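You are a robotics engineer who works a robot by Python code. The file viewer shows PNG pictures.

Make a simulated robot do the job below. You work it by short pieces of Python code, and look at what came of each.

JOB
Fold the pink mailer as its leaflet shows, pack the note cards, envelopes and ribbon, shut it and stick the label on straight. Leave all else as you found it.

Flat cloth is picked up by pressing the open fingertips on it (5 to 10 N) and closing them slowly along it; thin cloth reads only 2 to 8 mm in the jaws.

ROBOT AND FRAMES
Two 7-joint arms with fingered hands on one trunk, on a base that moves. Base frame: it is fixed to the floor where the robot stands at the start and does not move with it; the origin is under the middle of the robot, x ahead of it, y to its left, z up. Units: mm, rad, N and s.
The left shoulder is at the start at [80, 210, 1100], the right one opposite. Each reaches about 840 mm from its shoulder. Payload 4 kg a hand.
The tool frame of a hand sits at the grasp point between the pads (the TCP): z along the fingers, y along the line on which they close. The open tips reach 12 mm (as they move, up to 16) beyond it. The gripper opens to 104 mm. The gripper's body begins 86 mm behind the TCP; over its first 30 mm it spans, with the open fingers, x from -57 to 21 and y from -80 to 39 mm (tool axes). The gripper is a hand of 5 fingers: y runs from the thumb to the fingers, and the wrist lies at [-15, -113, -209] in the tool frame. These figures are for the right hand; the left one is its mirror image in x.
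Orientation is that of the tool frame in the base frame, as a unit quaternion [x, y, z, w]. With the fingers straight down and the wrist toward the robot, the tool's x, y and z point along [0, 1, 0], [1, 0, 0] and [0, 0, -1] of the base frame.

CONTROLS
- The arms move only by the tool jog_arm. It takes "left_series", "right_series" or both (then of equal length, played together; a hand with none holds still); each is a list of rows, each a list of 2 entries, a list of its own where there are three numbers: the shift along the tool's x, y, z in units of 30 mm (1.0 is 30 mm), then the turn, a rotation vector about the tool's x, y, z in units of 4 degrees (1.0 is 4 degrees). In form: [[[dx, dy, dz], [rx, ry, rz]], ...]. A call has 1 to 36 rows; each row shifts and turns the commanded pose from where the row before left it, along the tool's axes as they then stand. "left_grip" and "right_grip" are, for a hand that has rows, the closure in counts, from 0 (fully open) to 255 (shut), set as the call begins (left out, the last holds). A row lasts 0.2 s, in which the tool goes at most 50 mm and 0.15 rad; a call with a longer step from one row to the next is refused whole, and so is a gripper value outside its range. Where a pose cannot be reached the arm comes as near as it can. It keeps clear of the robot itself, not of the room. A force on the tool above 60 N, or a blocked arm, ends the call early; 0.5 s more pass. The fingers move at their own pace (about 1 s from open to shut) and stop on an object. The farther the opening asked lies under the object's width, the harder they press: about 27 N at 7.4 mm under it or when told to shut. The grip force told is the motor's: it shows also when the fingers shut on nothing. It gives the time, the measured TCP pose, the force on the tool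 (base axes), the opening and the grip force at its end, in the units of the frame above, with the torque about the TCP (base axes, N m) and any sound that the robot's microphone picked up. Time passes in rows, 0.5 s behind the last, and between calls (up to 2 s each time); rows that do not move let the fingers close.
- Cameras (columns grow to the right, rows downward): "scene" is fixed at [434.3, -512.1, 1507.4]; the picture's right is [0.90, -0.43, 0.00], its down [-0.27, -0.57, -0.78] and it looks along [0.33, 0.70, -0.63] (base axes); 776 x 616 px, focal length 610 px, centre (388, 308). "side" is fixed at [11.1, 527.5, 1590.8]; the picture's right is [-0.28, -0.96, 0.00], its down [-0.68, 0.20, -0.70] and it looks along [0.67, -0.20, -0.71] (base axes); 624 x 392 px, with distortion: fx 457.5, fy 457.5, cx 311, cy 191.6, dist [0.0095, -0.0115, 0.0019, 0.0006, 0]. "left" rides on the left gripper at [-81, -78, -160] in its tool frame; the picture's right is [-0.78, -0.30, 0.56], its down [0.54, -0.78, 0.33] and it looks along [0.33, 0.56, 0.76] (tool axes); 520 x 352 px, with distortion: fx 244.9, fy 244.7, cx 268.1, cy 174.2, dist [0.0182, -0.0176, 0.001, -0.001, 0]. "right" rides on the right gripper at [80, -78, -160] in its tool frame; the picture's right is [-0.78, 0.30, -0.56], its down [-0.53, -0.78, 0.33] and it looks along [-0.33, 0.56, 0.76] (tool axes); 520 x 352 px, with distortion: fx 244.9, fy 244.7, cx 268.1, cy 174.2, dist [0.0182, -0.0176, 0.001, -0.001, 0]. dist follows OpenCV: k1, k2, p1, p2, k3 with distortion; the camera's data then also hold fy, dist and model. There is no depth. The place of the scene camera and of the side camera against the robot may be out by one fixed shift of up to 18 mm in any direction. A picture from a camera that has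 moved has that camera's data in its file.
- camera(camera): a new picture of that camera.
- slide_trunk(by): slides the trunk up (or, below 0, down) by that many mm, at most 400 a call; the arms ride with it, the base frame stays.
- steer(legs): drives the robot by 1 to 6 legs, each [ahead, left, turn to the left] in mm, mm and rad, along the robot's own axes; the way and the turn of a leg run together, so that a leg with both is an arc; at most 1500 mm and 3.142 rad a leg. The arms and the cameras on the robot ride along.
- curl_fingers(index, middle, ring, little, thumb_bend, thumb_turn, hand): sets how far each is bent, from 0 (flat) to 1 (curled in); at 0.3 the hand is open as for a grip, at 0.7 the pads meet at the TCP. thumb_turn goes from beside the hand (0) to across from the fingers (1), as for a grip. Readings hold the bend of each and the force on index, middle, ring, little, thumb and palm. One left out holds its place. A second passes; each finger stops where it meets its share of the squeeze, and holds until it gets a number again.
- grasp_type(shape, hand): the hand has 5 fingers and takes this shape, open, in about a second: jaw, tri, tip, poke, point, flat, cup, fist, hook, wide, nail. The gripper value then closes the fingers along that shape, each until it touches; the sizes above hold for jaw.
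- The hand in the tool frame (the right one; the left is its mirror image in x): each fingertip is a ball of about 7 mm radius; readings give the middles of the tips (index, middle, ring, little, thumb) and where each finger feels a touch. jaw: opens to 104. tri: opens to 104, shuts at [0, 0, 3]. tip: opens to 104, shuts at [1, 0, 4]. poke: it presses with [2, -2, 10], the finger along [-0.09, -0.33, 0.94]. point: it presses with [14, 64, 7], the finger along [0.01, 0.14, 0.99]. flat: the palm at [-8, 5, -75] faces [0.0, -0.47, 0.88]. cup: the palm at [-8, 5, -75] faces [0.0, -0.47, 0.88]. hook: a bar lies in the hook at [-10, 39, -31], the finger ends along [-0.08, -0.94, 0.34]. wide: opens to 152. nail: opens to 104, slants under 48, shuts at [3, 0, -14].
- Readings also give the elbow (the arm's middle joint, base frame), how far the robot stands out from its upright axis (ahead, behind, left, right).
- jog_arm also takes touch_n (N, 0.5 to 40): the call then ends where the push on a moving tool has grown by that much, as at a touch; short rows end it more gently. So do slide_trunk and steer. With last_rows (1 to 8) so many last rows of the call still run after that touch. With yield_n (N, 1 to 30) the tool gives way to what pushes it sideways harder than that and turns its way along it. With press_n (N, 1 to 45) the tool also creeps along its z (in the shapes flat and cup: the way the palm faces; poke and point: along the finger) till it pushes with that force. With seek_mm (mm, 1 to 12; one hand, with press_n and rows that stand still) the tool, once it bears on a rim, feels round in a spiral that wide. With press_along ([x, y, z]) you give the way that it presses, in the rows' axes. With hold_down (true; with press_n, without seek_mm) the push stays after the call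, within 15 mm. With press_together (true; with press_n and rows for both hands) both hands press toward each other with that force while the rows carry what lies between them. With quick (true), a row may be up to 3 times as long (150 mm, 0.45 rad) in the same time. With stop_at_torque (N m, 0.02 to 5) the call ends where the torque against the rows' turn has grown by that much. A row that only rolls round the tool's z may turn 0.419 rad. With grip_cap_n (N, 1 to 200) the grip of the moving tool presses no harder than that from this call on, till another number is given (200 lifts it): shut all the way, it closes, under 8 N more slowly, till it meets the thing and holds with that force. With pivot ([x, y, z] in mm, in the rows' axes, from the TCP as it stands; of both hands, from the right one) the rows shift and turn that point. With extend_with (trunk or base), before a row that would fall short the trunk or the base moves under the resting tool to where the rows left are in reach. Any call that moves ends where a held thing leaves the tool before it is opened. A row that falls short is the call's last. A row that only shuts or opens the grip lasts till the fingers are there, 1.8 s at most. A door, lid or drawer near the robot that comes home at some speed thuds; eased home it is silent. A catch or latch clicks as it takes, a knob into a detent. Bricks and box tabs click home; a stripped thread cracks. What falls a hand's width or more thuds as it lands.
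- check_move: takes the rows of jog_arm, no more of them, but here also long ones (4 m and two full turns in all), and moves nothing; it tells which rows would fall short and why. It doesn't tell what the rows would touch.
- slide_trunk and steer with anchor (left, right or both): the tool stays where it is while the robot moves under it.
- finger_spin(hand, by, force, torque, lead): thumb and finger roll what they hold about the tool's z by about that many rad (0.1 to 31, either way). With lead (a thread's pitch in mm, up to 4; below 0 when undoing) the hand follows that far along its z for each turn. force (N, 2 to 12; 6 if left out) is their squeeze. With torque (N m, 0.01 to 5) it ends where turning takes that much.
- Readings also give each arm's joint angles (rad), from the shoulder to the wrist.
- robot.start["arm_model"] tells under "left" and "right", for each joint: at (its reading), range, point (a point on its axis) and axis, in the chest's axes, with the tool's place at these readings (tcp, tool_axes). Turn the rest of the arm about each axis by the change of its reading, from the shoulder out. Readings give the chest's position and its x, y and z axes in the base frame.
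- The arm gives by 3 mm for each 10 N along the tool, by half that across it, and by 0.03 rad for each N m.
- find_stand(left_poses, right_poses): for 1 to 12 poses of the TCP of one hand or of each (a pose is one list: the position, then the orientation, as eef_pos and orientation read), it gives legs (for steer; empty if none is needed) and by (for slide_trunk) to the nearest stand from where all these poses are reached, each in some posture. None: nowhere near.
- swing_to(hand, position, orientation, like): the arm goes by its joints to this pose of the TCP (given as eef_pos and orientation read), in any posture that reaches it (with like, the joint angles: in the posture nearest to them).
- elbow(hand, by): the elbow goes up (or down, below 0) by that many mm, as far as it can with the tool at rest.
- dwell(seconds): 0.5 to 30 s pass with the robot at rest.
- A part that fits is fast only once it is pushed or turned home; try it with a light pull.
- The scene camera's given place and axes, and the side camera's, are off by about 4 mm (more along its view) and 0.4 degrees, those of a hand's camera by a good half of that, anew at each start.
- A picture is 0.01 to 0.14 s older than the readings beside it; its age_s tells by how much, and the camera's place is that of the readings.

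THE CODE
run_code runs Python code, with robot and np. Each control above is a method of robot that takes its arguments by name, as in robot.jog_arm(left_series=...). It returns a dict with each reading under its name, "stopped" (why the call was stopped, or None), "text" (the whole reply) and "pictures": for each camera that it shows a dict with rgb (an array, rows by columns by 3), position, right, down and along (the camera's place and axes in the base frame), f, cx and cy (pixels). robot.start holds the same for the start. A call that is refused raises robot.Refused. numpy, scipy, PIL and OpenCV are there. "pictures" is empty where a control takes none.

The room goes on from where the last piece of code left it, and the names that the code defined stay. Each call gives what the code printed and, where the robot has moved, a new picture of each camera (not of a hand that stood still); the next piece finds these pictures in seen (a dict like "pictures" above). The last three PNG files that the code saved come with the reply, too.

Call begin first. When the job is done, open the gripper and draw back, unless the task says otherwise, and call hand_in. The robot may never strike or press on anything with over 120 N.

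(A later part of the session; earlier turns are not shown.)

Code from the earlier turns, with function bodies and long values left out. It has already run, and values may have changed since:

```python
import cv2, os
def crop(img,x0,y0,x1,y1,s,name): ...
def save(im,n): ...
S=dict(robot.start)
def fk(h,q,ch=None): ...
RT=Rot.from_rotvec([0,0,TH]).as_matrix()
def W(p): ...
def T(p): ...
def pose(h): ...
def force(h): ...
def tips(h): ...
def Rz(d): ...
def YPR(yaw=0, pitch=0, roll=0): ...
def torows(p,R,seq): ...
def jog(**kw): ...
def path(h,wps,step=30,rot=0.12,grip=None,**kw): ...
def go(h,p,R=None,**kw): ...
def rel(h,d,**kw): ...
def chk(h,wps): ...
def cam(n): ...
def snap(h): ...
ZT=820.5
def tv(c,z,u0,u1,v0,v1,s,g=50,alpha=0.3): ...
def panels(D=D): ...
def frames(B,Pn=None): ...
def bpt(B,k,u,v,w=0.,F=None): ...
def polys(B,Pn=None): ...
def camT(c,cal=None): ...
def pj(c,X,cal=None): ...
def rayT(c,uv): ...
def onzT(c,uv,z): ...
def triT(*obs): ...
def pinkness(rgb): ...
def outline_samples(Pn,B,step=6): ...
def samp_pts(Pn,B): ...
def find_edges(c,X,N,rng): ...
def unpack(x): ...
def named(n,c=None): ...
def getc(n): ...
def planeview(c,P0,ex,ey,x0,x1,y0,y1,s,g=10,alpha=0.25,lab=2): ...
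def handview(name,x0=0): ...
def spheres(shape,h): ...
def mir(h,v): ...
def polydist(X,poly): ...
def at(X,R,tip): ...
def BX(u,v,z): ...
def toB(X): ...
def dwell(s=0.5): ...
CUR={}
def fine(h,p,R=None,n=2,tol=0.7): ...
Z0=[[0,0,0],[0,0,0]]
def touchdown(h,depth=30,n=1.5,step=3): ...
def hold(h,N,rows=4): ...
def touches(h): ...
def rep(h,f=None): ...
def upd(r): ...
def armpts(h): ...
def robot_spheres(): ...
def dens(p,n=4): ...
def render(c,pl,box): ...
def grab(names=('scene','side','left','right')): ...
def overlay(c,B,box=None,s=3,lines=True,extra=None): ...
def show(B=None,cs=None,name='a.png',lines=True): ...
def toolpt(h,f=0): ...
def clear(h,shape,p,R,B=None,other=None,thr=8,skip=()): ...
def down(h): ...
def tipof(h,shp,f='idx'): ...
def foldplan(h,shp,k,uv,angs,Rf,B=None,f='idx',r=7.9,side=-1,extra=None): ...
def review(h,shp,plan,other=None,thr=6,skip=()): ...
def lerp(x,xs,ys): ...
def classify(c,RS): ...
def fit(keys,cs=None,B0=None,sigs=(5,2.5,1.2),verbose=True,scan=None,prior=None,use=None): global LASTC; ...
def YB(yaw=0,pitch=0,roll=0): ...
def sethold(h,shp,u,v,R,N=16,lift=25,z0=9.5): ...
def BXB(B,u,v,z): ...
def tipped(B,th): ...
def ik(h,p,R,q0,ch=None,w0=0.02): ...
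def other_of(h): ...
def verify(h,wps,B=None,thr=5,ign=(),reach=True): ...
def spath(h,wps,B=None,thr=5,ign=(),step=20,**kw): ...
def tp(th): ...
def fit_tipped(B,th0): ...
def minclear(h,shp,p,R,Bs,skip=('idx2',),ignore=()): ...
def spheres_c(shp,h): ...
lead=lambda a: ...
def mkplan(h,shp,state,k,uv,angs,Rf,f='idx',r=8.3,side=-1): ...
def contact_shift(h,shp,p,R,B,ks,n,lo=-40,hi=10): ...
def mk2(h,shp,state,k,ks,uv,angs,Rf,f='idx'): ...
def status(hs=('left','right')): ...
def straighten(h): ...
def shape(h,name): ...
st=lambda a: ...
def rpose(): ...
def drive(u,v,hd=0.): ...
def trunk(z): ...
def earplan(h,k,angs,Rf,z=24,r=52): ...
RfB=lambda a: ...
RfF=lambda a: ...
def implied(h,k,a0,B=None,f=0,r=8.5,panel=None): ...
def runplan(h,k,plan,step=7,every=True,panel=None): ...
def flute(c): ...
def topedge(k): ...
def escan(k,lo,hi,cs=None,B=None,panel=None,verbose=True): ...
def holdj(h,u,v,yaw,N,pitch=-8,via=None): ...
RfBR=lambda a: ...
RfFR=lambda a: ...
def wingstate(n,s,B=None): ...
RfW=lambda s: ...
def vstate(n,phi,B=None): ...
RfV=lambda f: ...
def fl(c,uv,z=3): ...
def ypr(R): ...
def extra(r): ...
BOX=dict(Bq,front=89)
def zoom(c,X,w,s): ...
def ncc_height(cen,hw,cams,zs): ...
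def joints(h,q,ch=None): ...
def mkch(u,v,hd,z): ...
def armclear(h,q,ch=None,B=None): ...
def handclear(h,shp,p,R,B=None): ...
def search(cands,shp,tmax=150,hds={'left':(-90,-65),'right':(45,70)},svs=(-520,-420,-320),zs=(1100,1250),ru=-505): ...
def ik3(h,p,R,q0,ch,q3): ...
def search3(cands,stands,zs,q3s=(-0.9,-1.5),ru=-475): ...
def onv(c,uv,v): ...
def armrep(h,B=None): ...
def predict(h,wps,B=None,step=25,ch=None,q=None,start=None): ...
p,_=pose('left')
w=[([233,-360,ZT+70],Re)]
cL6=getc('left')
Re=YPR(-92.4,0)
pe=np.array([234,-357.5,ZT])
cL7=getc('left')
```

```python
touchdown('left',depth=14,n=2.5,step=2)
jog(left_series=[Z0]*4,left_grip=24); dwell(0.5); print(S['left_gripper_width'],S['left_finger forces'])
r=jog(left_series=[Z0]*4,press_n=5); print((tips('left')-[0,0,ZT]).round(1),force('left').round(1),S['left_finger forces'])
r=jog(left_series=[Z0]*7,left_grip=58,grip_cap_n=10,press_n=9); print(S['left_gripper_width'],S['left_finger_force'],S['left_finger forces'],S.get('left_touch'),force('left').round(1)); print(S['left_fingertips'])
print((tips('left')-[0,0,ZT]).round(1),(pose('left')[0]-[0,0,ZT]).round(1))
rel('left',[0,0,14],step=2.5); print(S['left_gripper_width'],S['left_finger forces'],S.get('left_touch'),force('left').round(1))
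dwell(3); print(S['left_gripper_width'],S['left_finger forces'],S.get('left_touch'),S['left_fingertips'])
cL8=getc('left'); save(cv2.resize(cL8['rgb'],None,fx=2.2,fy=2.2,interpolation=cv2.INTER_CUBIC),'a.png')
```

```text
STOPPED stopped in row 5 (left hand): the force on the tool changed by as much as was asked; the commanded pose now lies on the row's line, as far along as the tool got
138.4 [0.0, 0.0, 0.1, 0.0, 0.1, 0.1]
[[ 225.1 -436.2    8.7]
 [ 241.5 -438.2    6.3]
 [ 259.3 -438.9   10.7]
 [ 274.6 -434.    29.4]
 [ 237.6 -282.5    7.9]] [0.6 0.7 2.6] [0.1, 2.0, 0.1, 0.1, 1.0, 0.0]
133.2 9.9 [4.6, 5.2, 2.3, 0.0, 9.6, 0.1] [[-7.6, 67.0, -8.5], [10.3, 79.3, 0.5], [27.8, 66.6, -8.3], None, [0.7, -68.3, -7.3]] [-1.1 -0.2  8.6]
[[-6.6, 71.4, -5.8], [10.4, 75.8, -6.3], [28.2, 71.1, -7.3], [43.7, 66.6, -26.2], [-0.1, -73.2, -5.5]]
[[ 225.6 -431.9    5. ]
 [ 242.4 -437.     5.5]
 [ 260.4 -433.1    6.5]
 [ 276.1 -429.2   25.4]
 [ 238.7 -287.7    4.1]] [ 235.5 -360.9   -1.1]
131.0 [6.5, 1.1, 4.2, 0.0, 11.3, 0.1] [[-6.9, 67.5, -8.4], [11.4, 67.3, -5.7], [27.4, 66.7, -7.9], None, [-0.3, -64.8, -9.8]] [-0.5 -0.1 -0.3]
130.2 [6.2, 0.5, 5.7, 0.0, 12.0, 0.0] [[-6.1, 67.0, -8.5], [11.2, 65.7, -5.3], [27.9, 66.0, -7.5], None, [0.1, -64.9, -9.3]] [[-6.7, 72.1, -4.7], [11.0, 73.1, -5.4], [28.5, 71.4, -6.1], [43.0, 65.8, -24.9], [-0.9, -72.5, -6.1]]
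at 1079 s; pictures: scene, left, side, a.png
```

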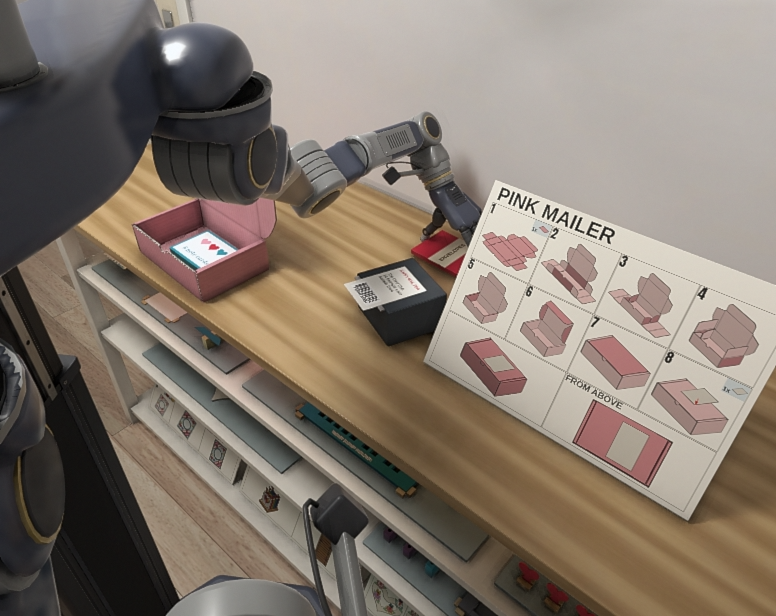

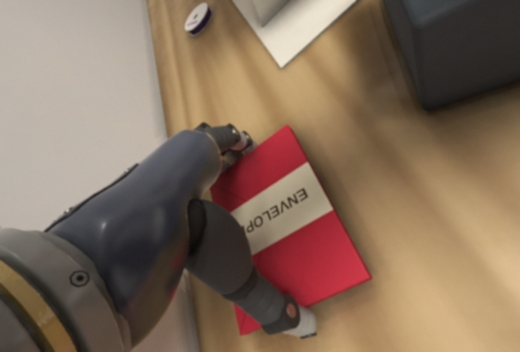

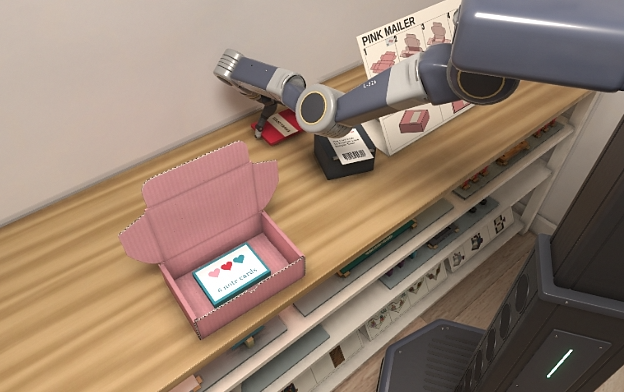

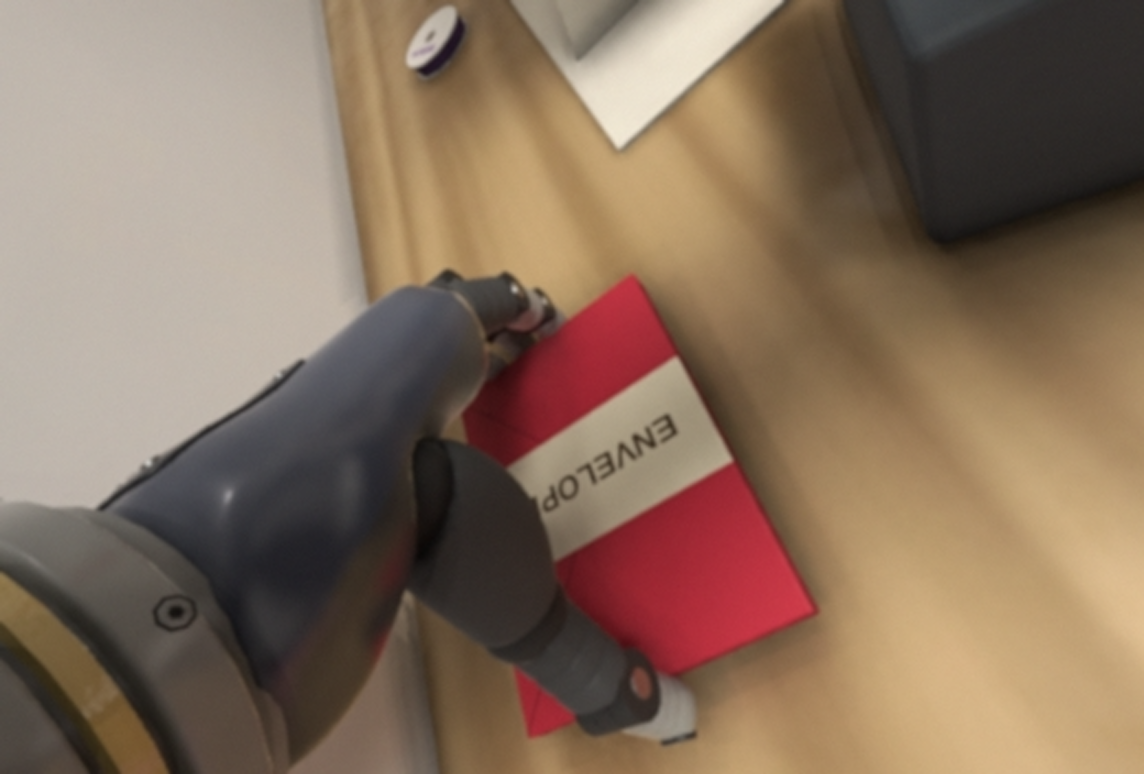

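```python
path('left',[([231,-360,890],Re),([170,-355,1000],Re)],step=15); armrep('left'); print(S['left_gripper_width'],S['left_finger forces'],S.get('left_touch'))
(ru,rv),hd=rpose(); drive(ru-295,rv,hd); armrep('left')
(ru,rv),hd=rpose(); p,_=pose('left')
drive(ru+(-125-p[0]),rv+(20-p[1]),hd); armrep('left'); print(S['left_gripper_width'],S['left_finger forces'],S.get('left_touch'))
Rp=YB(-90,0,4)
w=[(BX(-6,1,120),Rp),(BX(6,1,70),Rp),(BX(8,1,34),Rp)]
predict('left',w)
cL9=getc('left'); p,Q=pose('left')
save(planeview(cL9,p+Q@[0,0,-9],Q@[0,1,0],Q@[-1,0,0],-90,90,-70,70,4),'a.png')
```

```text
left [ 171. -350. 1000.] q [ 1.66  1.07 -0.68  1.13  1.35 -1.95 -1.34] elb [ -77. -229. 1071.] arm {'box': 43.5} hand {}
129.3 [6.2, 1.3, 4.9, 0.1, 11.8, 0.0] [[-6.4, 66.3, -8.4], [11.1, 65.9, -4.3], [27.0, 65.9, -7.0], None, [0.6, -65.5, -9.1]]
robot (array([-772.35, -447.87]), np.float64(-55.57425633807466))
left [-116. -348. 1002.] q [ 1.66  1.07 -0.68  1.14  1.35 -1.95 -1.34] elb [-365. -224. 1071.] arm {} hand {}
robot (array([-773.76,  -76.84]), np.float64(-55.68884789710083))
left [-118.   26. 1001.] q [ 1.66  1.07 -0.68  1.14  1.35 -1.95 -1.34] elb [-366.  148. 1072.] arm {} hand {}
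130.1 [6.8, 2.3, 6.2, 0.0, 15.0, 0.0] [[-7.1, 66.6, -8.3], [11.7, 66.6, -3.6], [27.0, 66.2, -8.7], None, [-0.2, -65.4, -9.1]]
pred {'box': 7.9, 'err': -0.0, 'margin': 11, 'h_table': 40.7, 'h_tiptable': 40.5} q [ 1.54  0.86 -0.68  0.93  1.14 -1.63 -1.63] elb [-379.  103. 1022.]
at 1091 s; pictures: scene, right, left, side, a.png
```

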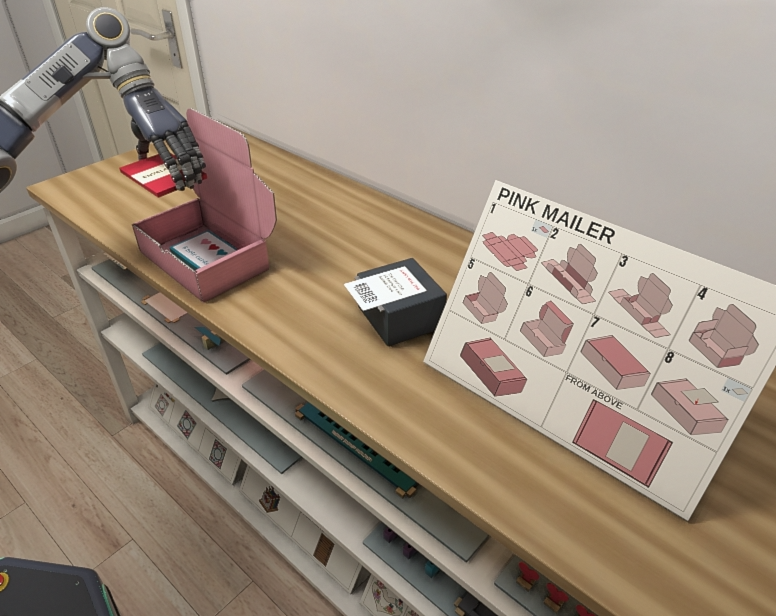

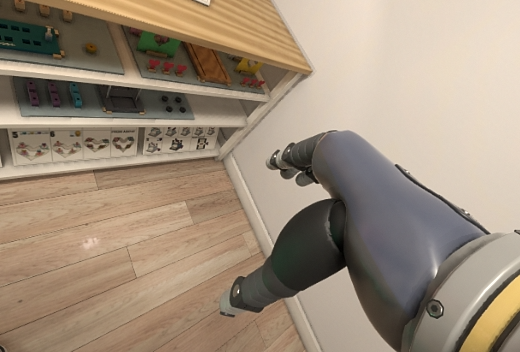

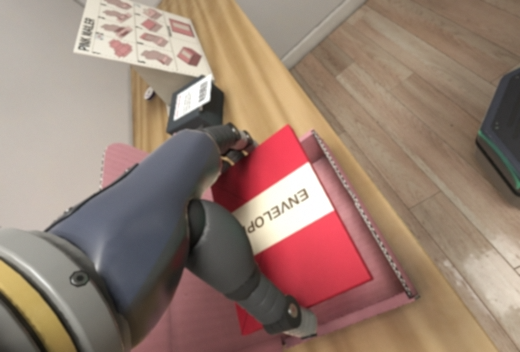

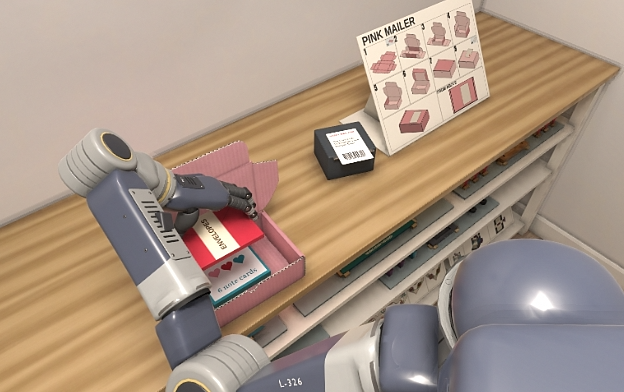

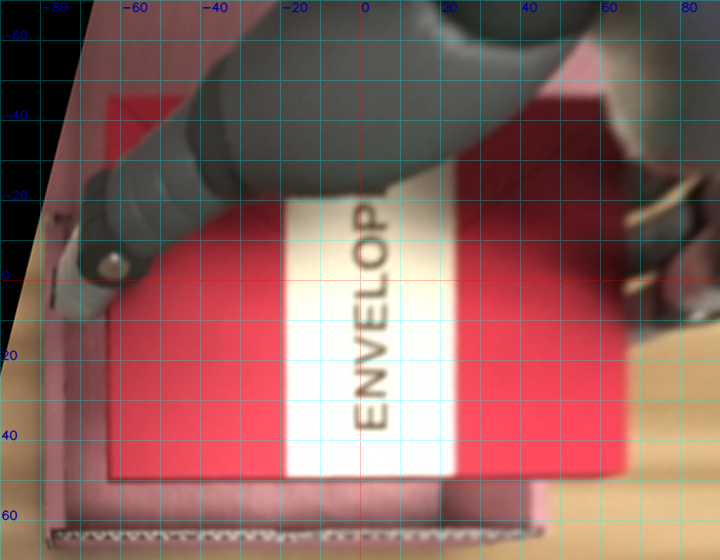

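```python
Rp=YB(-90,0,5)
w=[(BX(-6,2,120),Rp),(BX(7,2,70),Rp),(BX(10,2,34),Rp)]
spath('left',w,thr=3,step=15); fine('left',*w[-1],n=1); armrep('left'); print(force('left').round(1))
touchdown('left',depth=18,n=2.5,step=2.5); print(toB(pose('left')[0]).round(1),force('left').round(1),S['left_finger forces'])
r=jog(left_series=[Z0]*5,left_grip=14); print(S['left_gripper_width'],S['left_finger forces'])
go('left',BX(2,1,85),Rp,step=10); go('left',BX(-25,0,170),Rp,step=20)
cs=grab(('side','left','scene')); LASTC=cs
save(planeview(cs[1],BX(0,0,27),Rz(BOX['yaw'])@[0,-1,0],Rz(BOX['yaw'])@[-1,0,0],-115,115,-85,85,3),'a.png')
```

```text
left [-84.  -8. 855.] q [ 1.57  0.87 -0.75  0.95  1.2  -1.6  -1.62] elb [-380.  111. 1024.] arm {'box': 8.5} hand {'table': 40.7, 'tiptable': 40.3}
[ 0.   0.1 -0.6]
STOPPED stopped in row 8 (left hand): the force on the tool changed by as much as was asked; the commanded pose now lies on the row's line, as far along as the tool got
[11.5  1.9 19.8] [0.6 0.5 1.9] [6.8, 3.0, 5.8, 0.0, 15.3, 0.1]
144.9 [0.0, 0.0, 0.0, 0.0, 0.0, 0.0]
at 1109 s; pictures: scene, left, side, a.png
```

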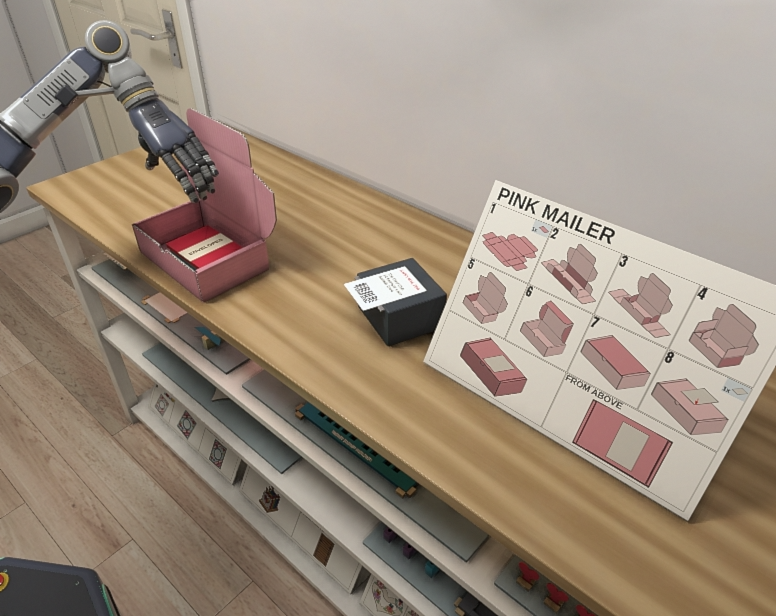

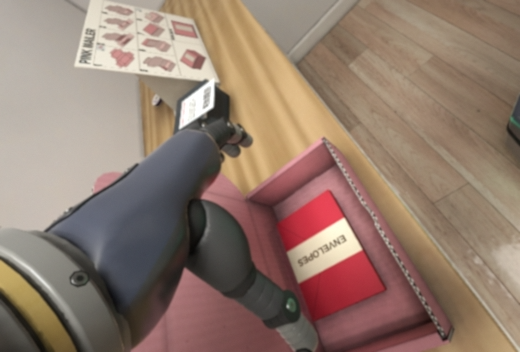

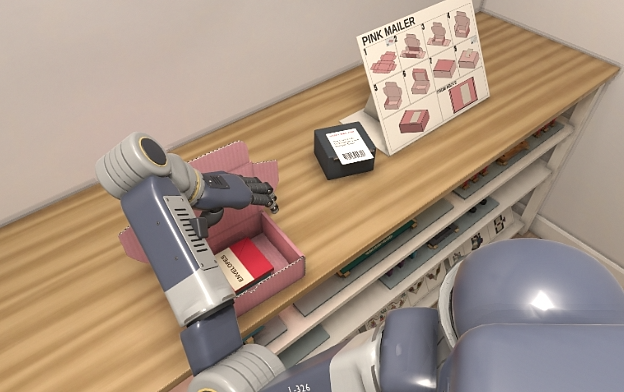

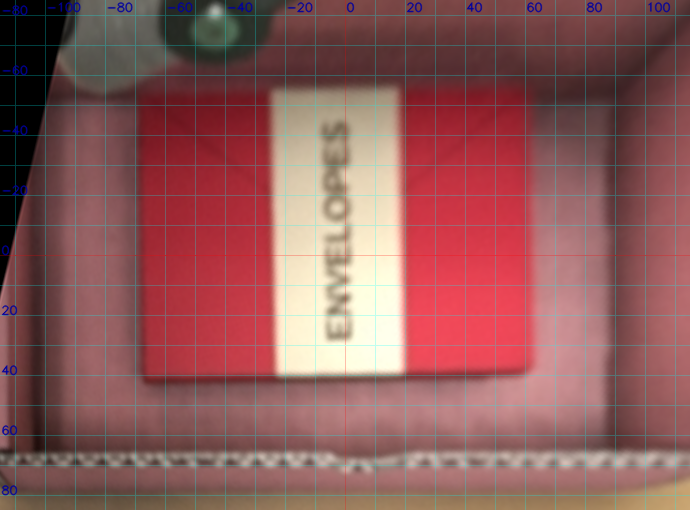

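```python
p_=np.array([226,-745,ZT+10.5]); cands=[]
for yw in range(-165,1,5):
    for rl in (-45,-40,-35,-30,-25,30,35,40,45,50,55):
        R_=YPR(yw,0,rl); o=handclear('left','tip72',p_,R_)
        m=min(v for k,v in o.items() if k not in('table','tiptable','stand')); w=p_+R_@mir('left',[-15,-113,-209])
        if m>18 and o['table']>5 and o['stand']>5 and w[1]>-590: cands.append(('left',(yw,rl,float(o['table']),float(o['stand'])),p_,R_,m))
print(len(cands))
def search4(cands,stands,zs,q3s,ru=-480):
    res=[]
    for h,key,pp,R_,m in cands:
        w=pp+R_@mir(h,[-15,-113,-209]); best=None
        for hd,sv in stands:
            for z in zs:
                off=Rz(hd)@[78,208,0]; ch=mkch(ru,sv-off[1],hd,z)
                if np.linalg.norm(w-[ru+off[0],sv,z])>592: continue
                for q3 in q3s:
                    q,ep,er,mg=ik3(h,pp,R_,[1.2,1.3,q3,0.7,1.4,-1.2,-1.0],ch,q3)
                    if ep<1.5 and er<0.01:
                        o,J=armclear(h,q,ch,BOX); o.pop('wall'); k=min(o,key=o.get); r_=(min(o[k],m),o[k],k,key,hd,sv,z,round(mg,2),q.round(2).tolist(),J[3].round().tolist(),w.round().tolist())
                        if best is None or r_[:2]>best[:2]: best=r_
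        if best: res.append(best)
    return sorted(res,reverse=True)
for r_ in search4(cands,[(-68,v) for v in(-400,-360,-320)],(1030,1070,1110),(-1.5,))[:12]: print(r_)
```

```text
24
(32.4, 38.4, 'leaflet', (-150, 55, 6.7, 11.4), -68, -320, 1070, 0.37, [1.07, 1.34, -1.5, 0.61, 2.49, -1.05, -2.63], [34.0, -334.0, 1002.0], [243.0, -548.0, 963.0])
(31.0, 31.0, 'printer', (-145, 50, 7.5, 13.2), -68, -320, 1030, 0.48, [1.1, 1.44, -1.5, 0.72, 2.39, -1.0, -2.36], [40.0, -326.0, 990.0], [232.0, -557.0, 977.0])
(30.7, 38.1, 'leaflet', (-145, 55, 6.7, 11.1), -68, -320, 1070, 0.44, [1.13, 1.33, -1.5, 0.74, 2.42, -0.92, -2.53], [34.0, -318.0, 998.0], [225.0, -547.0, 963.0])
(28.1, 28.1, 'leaflet', (-35, -40, 8.7, 15.2), -68, -320, 1030, 0.73, [1.13, 1.44, -1.5, 0.82, 1.95, -0.74, 0.26], [40.0, -317.0, 990.0], [217.0, -561.0, 981.0])
(26.4, 32.9, 'printer', (-150, 50, 7.5, 12.3), -68, -320, 1030, 0.42, [1.04, 1.45, -1.5, 0.59, 2.44, -1.13, -2.47], [39.0, -343.0, 993.0], [249.0, -558.0, 977.0])
(25.8, 25.8, 'leaflet', (-145, 45, 8.1, 14.1), -68, -360, 1030, 0.52, [1.18, 1.46, -1.5, 0.77, 2.34, -1.09, -2.28], [40.0, -343.0, 996.0], [240.0, -568.0, 989.0])
(23.5, 31.4, 'leaflet', (-40, -40, 8.7, 17.4), -68, -320, 1030, 0.68, [1.09, 1.45, -1.5, 0.71, 2.09, -0.82, 0.07], [40.0, -330.0, 993.0], [233.0, -561.0, 981.0])
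(22.5, 22.5, 'leaflet', (-30, -40, 8.7, 13.3), -68, -320, 1030, 0.71, [1.16, 1.43, -1.5, 0.91, 1.78, -0.68, 0.48], [39.0, -308.0, 987.0], [201.0, -562.0, 981.0])
(22.1, 24.1, 'leaflet', (-140, 45, 8.1, 15.3), -68, -320, 1030, 0.57, [1.09, 1.46, -1.5, 0.75, 2.29, -0.97, -2.16], [41.0, -329.0, 996.0], [224.0, -567.0, 989.0])
(21.3, 22.4, 'leaflet', (-45, -35, 11.7, 19.9), -68, -360, 1030, 0.7, [1.17, 1.47, -1.5, 0.77, 2.07, -0.91, -0.02], [41.0, -346.0, 999.0], [240.0, -572.0, 994.0])
(20.4, 20.4, 'leaflet', (-40, -35, 11.7, 17.5), -68, -320, 1030, 0.7, [1.08, 1.47, -1.5, 0.74, 1.97, -0.82, 0.15], [41.0, -333.0, 999.0], [224.0, -571.0, 994.0])
(19.7, 24.4, 'leaflet', (-150, 45, 8.1, 12.9), -68, -360, 1030, 0.47, [1.12, 1.47, -1.5, 0.65, 2.39, -1.21, -2.39], [41.0, -359.0, 999.0], [255.0, -570.0, 989.0])
at 1109 s; pictures: none, as the robot has not moved
```

```python
trunk(1380)
shape('left','tip'); jog(left_series=[Z0]*4,left_grip=72,grip_cap_n=10); dwell(1); CUR['left']='tip72'
print(S['left_gripper_width'],S['left_fingertips'],S['left_bend'])
drive(-774,-322,-68); armrep('left')
Rr_=YPR(-38,0,-40)
(ru,rv),hd=rpose(); sh=np.array([ru+482,rv+322,S['chest position'][2]-1030])
tgt=np.array([232,-690,865])+sh
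predict('left',[(tgt,Rr_)]); spath('left',[(tgt,Rr_)],step=25); armrep('left')
for i in range(3):
    q=S['left_joint angles']
    if q[2]<-1.4: break
    upd(robot.elbow(hand='left',by=45)); armrep('left')
q=S['left_joint angles']
for z in(1380,1250,1200,1150,1100,1060,1030):
    ch=mkch(-482,-322,hd,z); o,J=armclear('left',q,ch,BOX); pp,RR=fk('left',q,ch); hc=handclear('left','tip72',T(pp),RT.T@RR)
    print(z,T(pp).round(),{k:v for k,v in o.items() if v<60},{k:v for k,v in hc.items() if v<50})
```

```text
73.3 [[-0.4, 44.3, 3.8], [9.5, -4.7, -46.9], [25.6, -7.8, -55.1], [36.7, -7.8, -61.3], [-0.3, -46.3, 2.5]] [0.41, 0.93, 0.95, 0.96, 0.42, 1.0]
robot (array([-771.45, -326.02]), np.float64(-68.52310250803127))
left [-119. -407. 1140.] q [ 1.64  0.98 -0.67  1.29  1.31 -1.88 -1.3 ] elb [-335. -209. 1196.] arm {} hand {}
pred {'err': -0.0, 'margin': 18} q [ 1.11  1.18 -0.67  0.9   1.26 -1.21  0.2 ] elb [-275. -335. 1249.]
left [ -56. -694. 1213.] q [ 1.06  1.14 -0.52  0.91  1.14 -1.27  0.19] elb [-281. -351. 1237.] arm {} hand {}
left [ -56. -695. 1213.] q [ 1.21  1.27 -0.96  0.91  1.51 -1.09  0.24] elb [-262. -305. 1278.] arm {} hand {}
left [ -56. -695. 1213.] q [ 1.27  1.41 -1.3   0.91  1.85 -0.93  0.22] elb [-253. -282. 1327.] arm {} hand {}
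left [ -56. -695. 1213.] q [ 1.29  1.54 -1.57  0.91  2.15 -0.82  0.14] elb [-249. -277. 1371.] arm {} hand {}
1380 [ 230. -687. 1217.] {'wall': 48.1} {'wall': 22.1}
1250 [ 230. -687. 1087.] {'wall': 48.1} {'wall': 22.1}
1200 [ 230. -687. 1037.] {'wall': 48.1} {'wall': 22.1}
1150 [ 230. -687.  987.] {'leaflet': 50.4, 'wall': 48.1} {'wall': 22.1}
1100 [ 230. -687.  937.] {'leaflet': 32.8, 'wall': 48.1} {'leaflet': 41.5, 'wall': 22.1}
1060 [ 230. -687.  897.] {'leaflet': 39.2, 'wall': 48.1} {'leaflet': 33.6, 'wall': 22.1}
1030 [ 230. -687.  867.] {'leaflet': 50.9, 'wall': 48.1, 'box': 59.8} {'leaflet': 41.0, 'stand': 40.1, 'wall': 22.1, 'table': 44.8, 'tiptable': 37.1}
at 1132 s; pictures: scene, right, left, side
```

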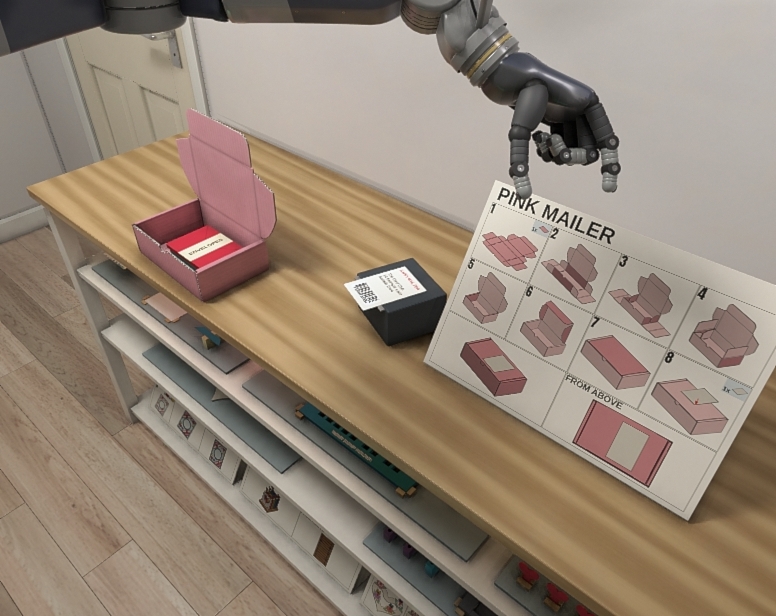

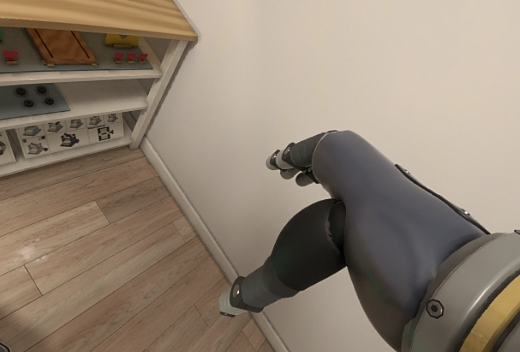

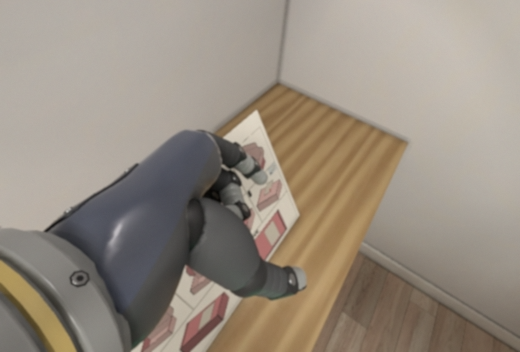

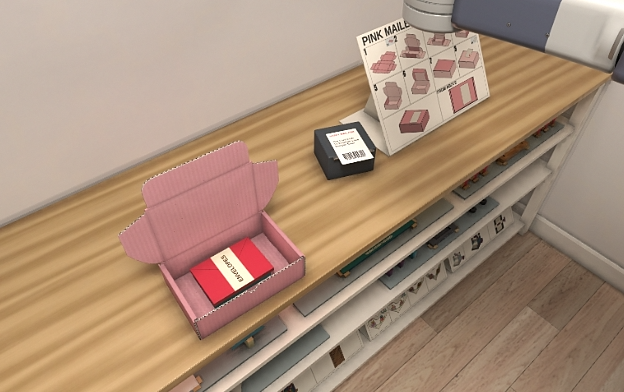

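```python
drive(-540,-322,hd); drive(-483,-322,hd); armrep('left')
p,_=pose('left')
if np.linalg.norm(p[:2]-[230,-687])>3: go('left',[230,-687,p[2]],Rr_,step=10); armrep('left')
for z in(1230,1150,1090):
    d=z-S['chest position'][2]; r=upd(robot.slide_trunk(by=float(d),touch_n=6)); print(r['stopped']); armrep('left')
    if r['stopped']: break
print(force('left').round(1))
```

```text
robot (array([-541.36, -322.54]), np.float64(-68.58039828754436))
robot (array([-482.74, -327.02]), np.float64(-68.7522856260836))
left [ 235. -692. 1210.] q [ 1.29  1.54 -1.57  0.91  2.15 -0.82  0.14] elb [  41. -274. 1367.] arm {'wall': 43.9} hand {'wall': 16.9}
left [ 226. -686. 1212.] q [ 1.31  1.54 -1.57  0.94  2.14 -0.82  0.15] elb [  36. -268. 1370.] arm {'wall': 52.8} hand {'wall': 25.0}
None
left [ 224. -684. 1064.] q [ 1.31  1.54 -1.57  0.94  2.14 -0.82  0.15] elb [  35. -267. 1223.] arm {'wall': 53.6} hand {'wall': 26.8}
None
left [ 226. -686.  983.] q [ 1.31  1.53 -1.57  0.94  2.14 -0.82  0.15] elb [  34. -268. 1141.] arm {'leaflet': 46.7, 'wall': 53.9} hand {'wall': 25.1}
None
left [ 224. -686.  922.] q [ 1.31  1.54 -1.57  0.94  2.14 -0.82  0.15] elb [  35. -268. 1079.] arm {'leaflet': 29.6, 'wall': 53.4} hand {'leaflet': 33.3, 'wall': 27.6}
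[-0.8  0.8 -0.4]
at 1161 s; pictures: scene, right, left, side
```

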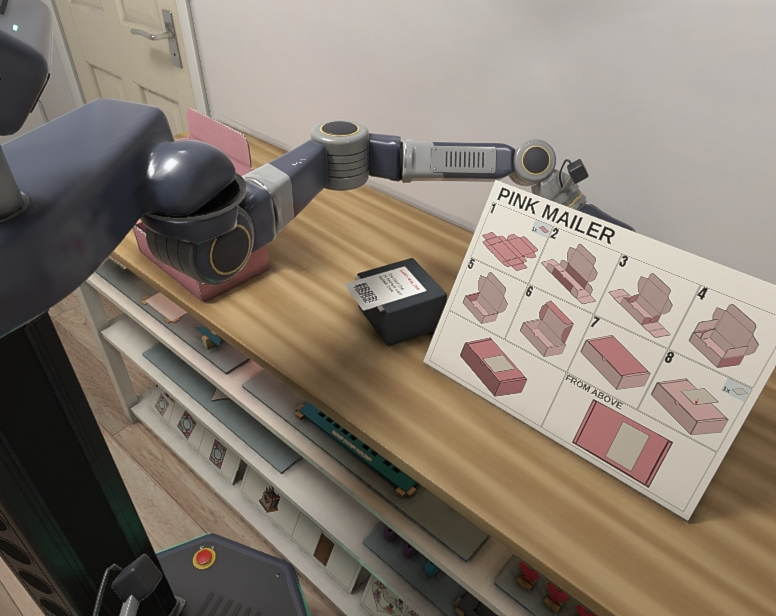

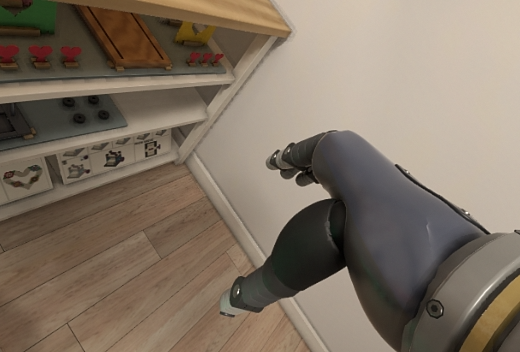

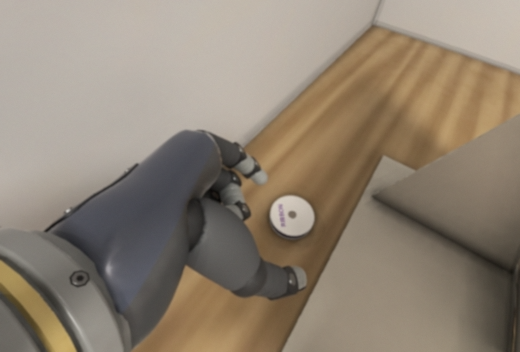

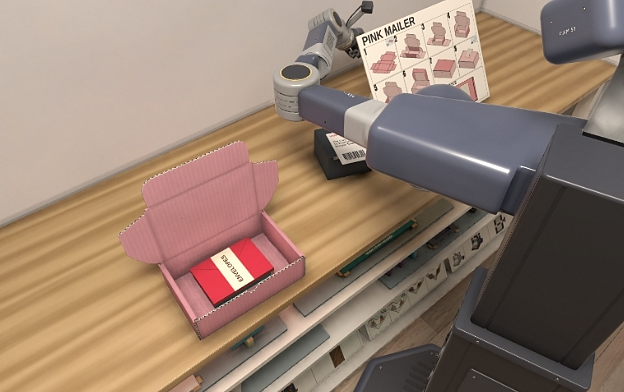

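```python
cA=getc('left')
r=upd(robot.slide_trunk(by=float(1035-S['chest position'][2]),touch_n=6)); print(r['stopped']); armrep('left')
w=[([227,-720,ZT+42],Rr_),([226,-744,ZT+36],Rr_)]
predict('left',w+[([226,-745,ZT+10.5],Rr_)])
for a in w: path('left',[a],step=8,touch_n=5); armrep('left')
dwell(0.5); cB=getc('left')
save(np.hstack([planeview(c,np.array([226,-745,ZT+12]),[0,-1,0],[-1,0,0],-60,60,-60,60,4.5) for c in(cA,cB)]),'a.png')
```

```text
None
left [ 225. -687.  868.] q [ 1.31  1.54 -1.57  0.94  2.14 -0.82  0.15] elb [  35. -267. 1026.] arm {'leaflet': 46.4, 'wall': 53.4, 'box': 57.8} hand {'leaflet': 37.0, 'stand': 38.0, 'wall': 26.3, 'table': 45.5, 'tiptable': 37.6}
pred {'printer': 44.1, 'leaflet': 20.3, 'err': -0.0, 'h_leaflet': 39.1, 'h_stand': 16.5, 'h_wall': 24.6, 'h_table': 8.7, 'h_tiptable': 1.0} q [ 1.11  1.46 -1.57  0.73  2.13 -0.76  0.11] elb [  38. -327. 1003.]
left [ 226. -719.  862.] q [ 1.22  1.52 -1.56  0.86  2.12 -0.79  0.17] elb [  39. -296. 1021.] arm {'printer': 68.7, 'leaflet': 31.4, 'wall': 53.9} hand {'leaflet': 39.4, 'stand': 33.1, 'wall': 26.3, 'table': 39.6, 'tiptable': 31.5}
left [ 227. -745.  858.] q [ 1.13  1.51 -1.54  0.77  2.11 -0.79  0.16] elb [  39. -321. 1017.] arm {'printer': 58.4, 'leaflet': 20.5, 'fin0': 66.3, 'wall': 51.4} hand {'leaflet': 44.2, 'stand': 31.7, 'wall': 24.2, 'table': 35.6, 'tiptable': 28.3}
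at 1174 s; pictures: scene, right, left, side, a.png
```

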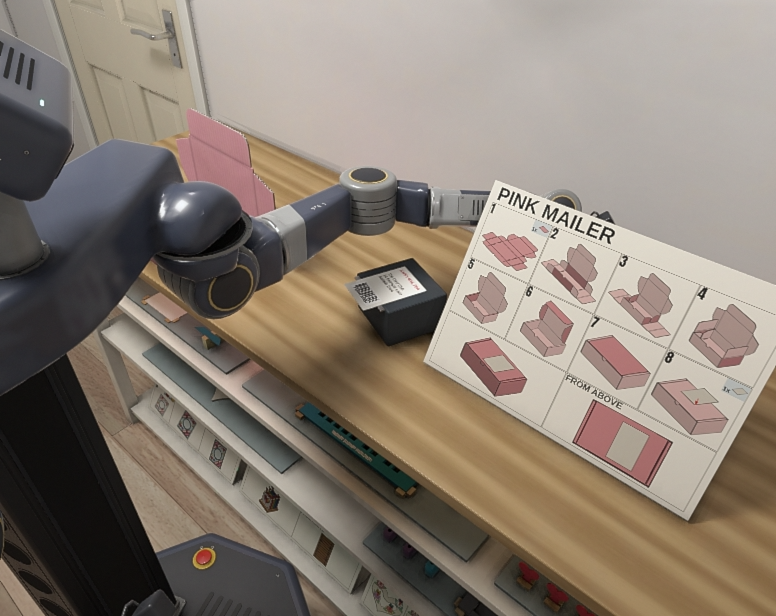

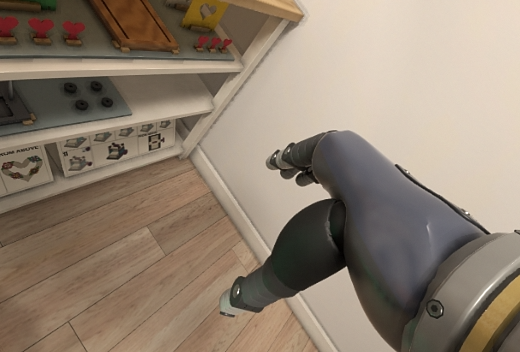

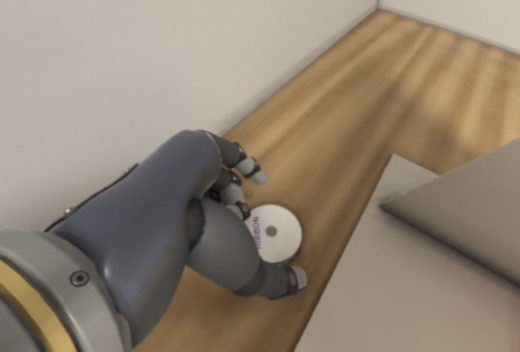

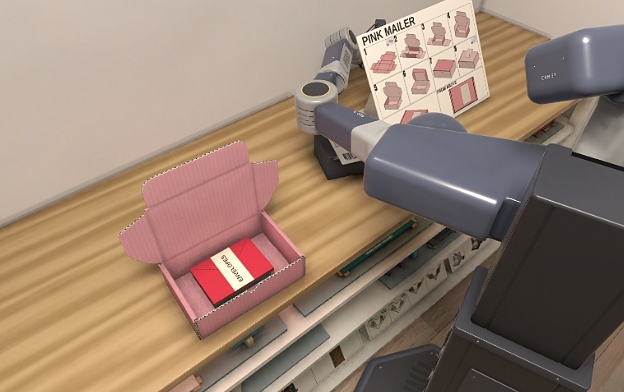

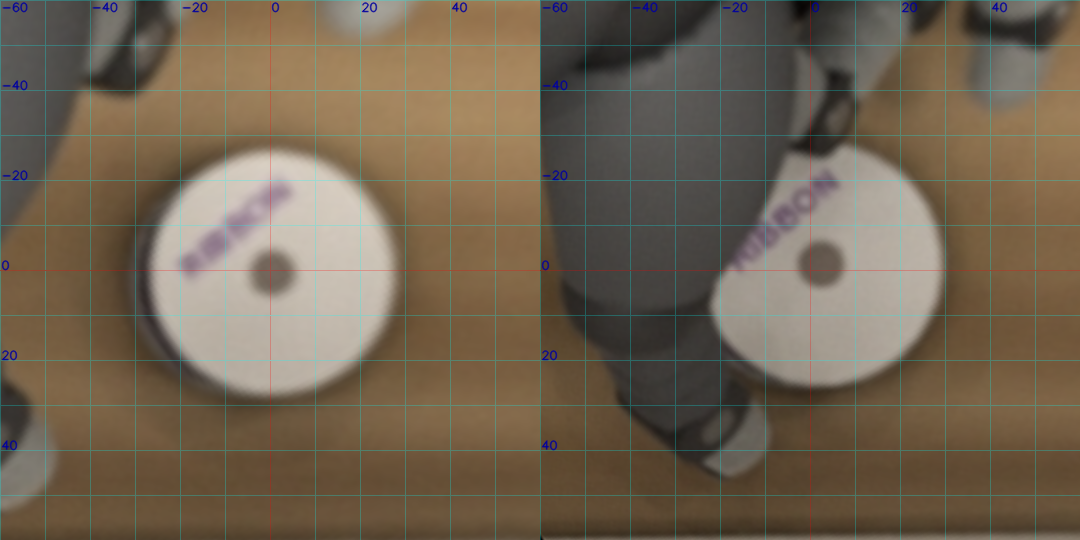

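```python
tm=(np.array(S['left_fingertips'][0])+np.array(S['left_fingertips'][4]))/2
pr_=at([226.3,-746.5,ZT+7.2],Rr_,tm)
go('left',pr_+[0,0,10],Rr_,step=6,touch_n=4); fine('left',pr_+[0,0,10],Rr_)
r=go('left',pr_,Rr_,step=2,touch_n=2.5); armrep('left'); print((tips('left')-[0,0,ZT]).round(1),force('left').round(1),S['left_finger forces'])
r=jog(left_series=[Z0]*7,left_grip=150,grip_cap_n=8); print(S['left_gripper_width'],S['left_finger_force'],S['left_finger forces'],S.get('left_touch'),force('left').round(1)); print(S['left_fingertips'])
print((tips('left')-[0,0,ZT]).round(1))
rel('left',[0,3,15],step=3); dwell(1); print(S['left_gripper_width'],S['left_finger forces'],S.get('left_touch'),force('left').round(1))
cB=getc('left'); crop(cB['rgb'],180,120,380,320,5,'a.png')
```

```text
left [ 227. -743.  831.] q [ 1.12  1.46 -1.55  0.75  2.1  -0.77  0.13] elb [  38. -326. 1003.] arm {'printer': 43.7, 'leaflet': 27.1, 'fin0': 57.4, 'wall': 51.9} hand {'stand': 17.6, 'wall': 24.6, 'table': 9.0, 'tiptable': 1.2}
[[ 260.4 -772.8    8. ]
 [ 246.4 -711.1   40.6]
 [ 254.7 -695.3   36.6]
 [ 262.4 -685.4   34.2]
 [ 189.4 -716.5    9.1]] [0.1 0.3 0. ] [0.0, 0.1, 0.0, 0.0, 0.8, 0.0]
47.9 8.4 [8.0, 0.0, 0.0, 0.1, 7.6, 0.0] [[0.0, 26.3, 3.8], None, None, None, [-1.2, -28.1, 3.4]] [-1.  -0.2  0.9]
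[[0.3, 29.5, 4.5], [9.1, -2.6, -57.5], [24.0, -5.8, -64.4], [36.5, -5.9, -70.1], [-0.8, -33.0, 2.4]]
[[ 249.  -763.5    7.4]
 [ 252.7 -707.1   49.4]
 [ 260.  -692.7   45.1]
 [ 268.1 -682.2   41.5]
 [ 200.2 -724.4    9.8]]
47.9 [7.6, 0.1, 0.1, 0.1, 7.5, 0.0] [[0.0, 26.5, 4.2], None, None, None, [-1.0, -28.2, 2.6]] [-0.5 -0.3  0.1]
at 1188 s; pictures: scene, left, side, a.png
```

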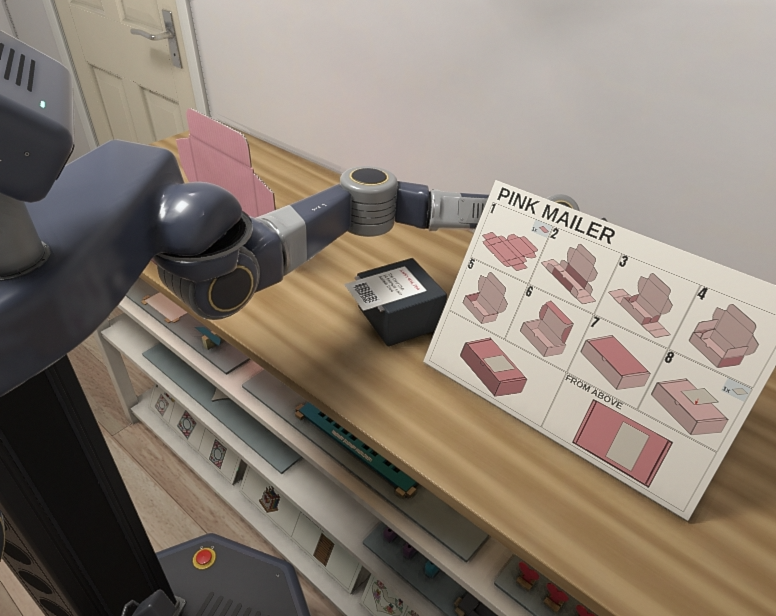

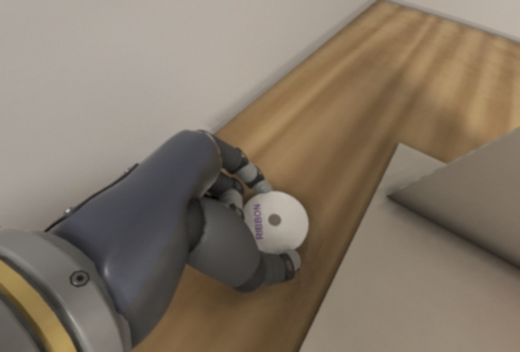

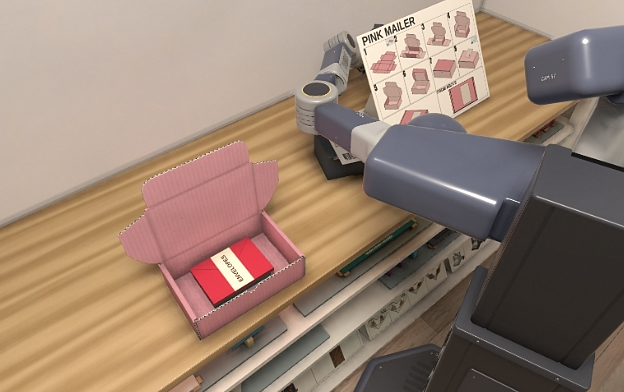

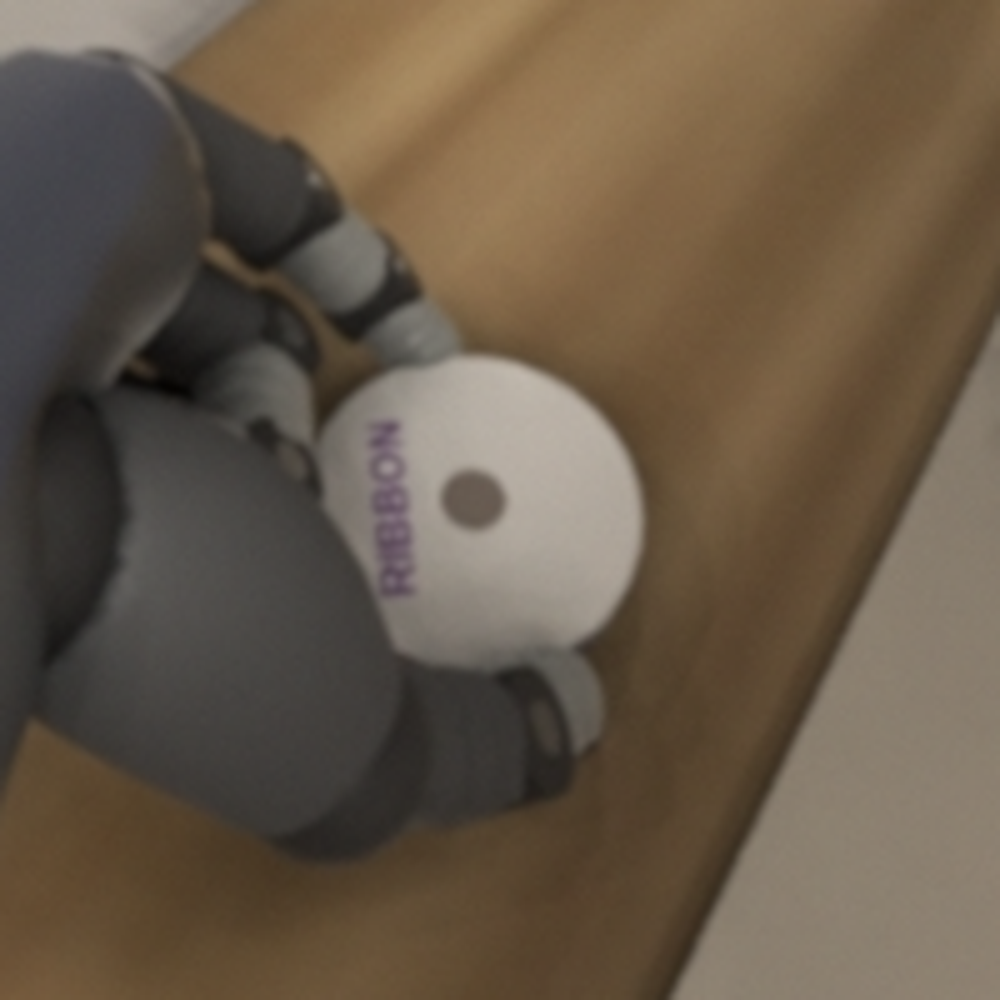

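```python
path('left',[([227,-722,ZT+38],Rr_),([228,-686,868],Rr_)],step=8,touch_n=6); armrep('left')
for z in(1120,1330):
    r=upd(robot.slide_trunk(by=float(z-S['chest position'][2]))); armrep('left')
print(S['left_gripper_width'],S['left_finger forces'])
(ru,rv),hd=rpose(); drive(ru-345,rv,hd); armrep('left')
(ru,rv),hd=rpose(); p,_=pose('left'); drive(ru,rv+(0-p[1]),hd); armrep('left'); print(S['left_gripper_width'],S['left_finger forces'])
for yw in(-38,-20,0,15):
    for ub in(0,8):
        R_=YPR(yw,0,-40); print(yw,ub,clear('left','tip72',at(BX(ub,0,27+7.5),R_,tm),R_,BOX,None,thr=20))
```

```text
left [ 226. -686.  867.] q [ 1.32  1.53 -1.56  0.94  2.13 -0.81  0.16] elb [  34. -267. 1023.] arm {'leaflet': 47.0, 'wall': 54.0, 'box': 56.6} hand {'leaflet': 37.6, 'stand': 38.3, 'wall': 25.6, 'table': 45.2, 'tiptable': 37.3}
left [ 226. -686.  952.] q [ 1.31  1.53 -1.57  0.94  2.13 -0.8   0.16] elb [  34. -267. 1109.] arm {'leaflet': 32.7, 'wall': 54.3} hand {'leaflet': 40.0, 'wall': 25.8}
left [ 226. -686. 1164.] q [ 1.32  1.54 -1.57  0.95  2.14 -0.8   0.16] elb [  35. -266. 1320.] arm {'wall': 53.9} hand {'wall': 25.4}
46.9 [7.8, 0.1, 0.0, 0.1, 7.9, 0.1]
robot (array([-830.33, -325.33]), np.float64(-68.17932783095277))
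left [-117. -682. 1165.] q [ 1.32  1.54 -1.57  0.94  2.14 -0.8   0.16] elb [-312. -264. 1321.] arm {} hand {}
robot (array([-831.44,  356.87]), np.float64(-67.60637003582195))
left [-114.    5. 1165.] q [ 1.32  1.54 -1.57  0.94  2.14 -0.81  0.16] elb [-314.  422. 1319.] arm {} hand {}
47.2 [7.2, 0.0, 0.0, 0.0, 7.3, 0.0]
-38 0 {'back': ('palm', -5.5), 'lid': ('palm', -11.9), 'dustL': ('palm', 11.2), 'earBL': ('palm', 16.5), 'sideL': ('palm', 13.3), 'spineL': ('palm', 9.8), 'innerL': ('palm', 9.8)}
-38 8 {'back': ('lit0', -9.0), 'lid': ('palm', -15.3), 'dustL': ('palm', 4.8), 'earBL': ('palm', 16.0), 'sideL': ('palm', 13.3), 'spineL': ('palm', 9.8), 'innerL': ('palm', 9.8)}
-20 0 {'back': ('palm', 12.7), 'lid': ('mid0', 11.1), 'dustL': ('palm', 18.2), 'earBL': ('palm', 12.9), 'sideL': ('palm', 9.5), 'spineL': ('palm', 4.7), 'innerL': ('palm', 4.7)}
-20 8 {'back': ('palm', 5.3), 'lid': ('mid0', 3.1), 'dustL': ('palm', 12.4), 'earBL': ('palm', 12.4), 'sideL': ('palm', 9.5), 'spineL': ('palm', 4.7), 'innerL': ('palm', 4.7)}
0 0 {'back': ('idx2', 20.0), 'earFL': ('palm', 14.7), 'earBL': ('palm', 11.2), 'sideL': ('palm', 6.6), 'spineL': ('palm', -0.8), 'innerL': ('palm', -0.8)}
0 8 {'back': ('idx2', 12.0), 'lid': ('idx1', 14.6), 'earFL': ('palm', 16.7), 'earBL': ('palm', 8.5), 'sideL': ('palm', 6.6), 'spineL': ('palm', -0.8), 'innerL': ('palm', -0.8)}
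15 0 {'front': ('palm', 14.5), 'earFL': ('palm', 11.7), 'sideL': ('palm', 6.0), 'spineL': ('palm', -1.4), 'innerL': ('palm', -1.4)}
15 8 {'front': ('palm', 17.0), 'back': ('idx2', 14.1), 'earFL': ('palm', 13.9), 'earBL': ('palm', 17.0), 'sideL': ('palm', 6.0), 'spineL': ('palm', -1.4), 'innerL': ('palm', -1.4)}
at 1206 s; pictures: scene, right, left, side
```

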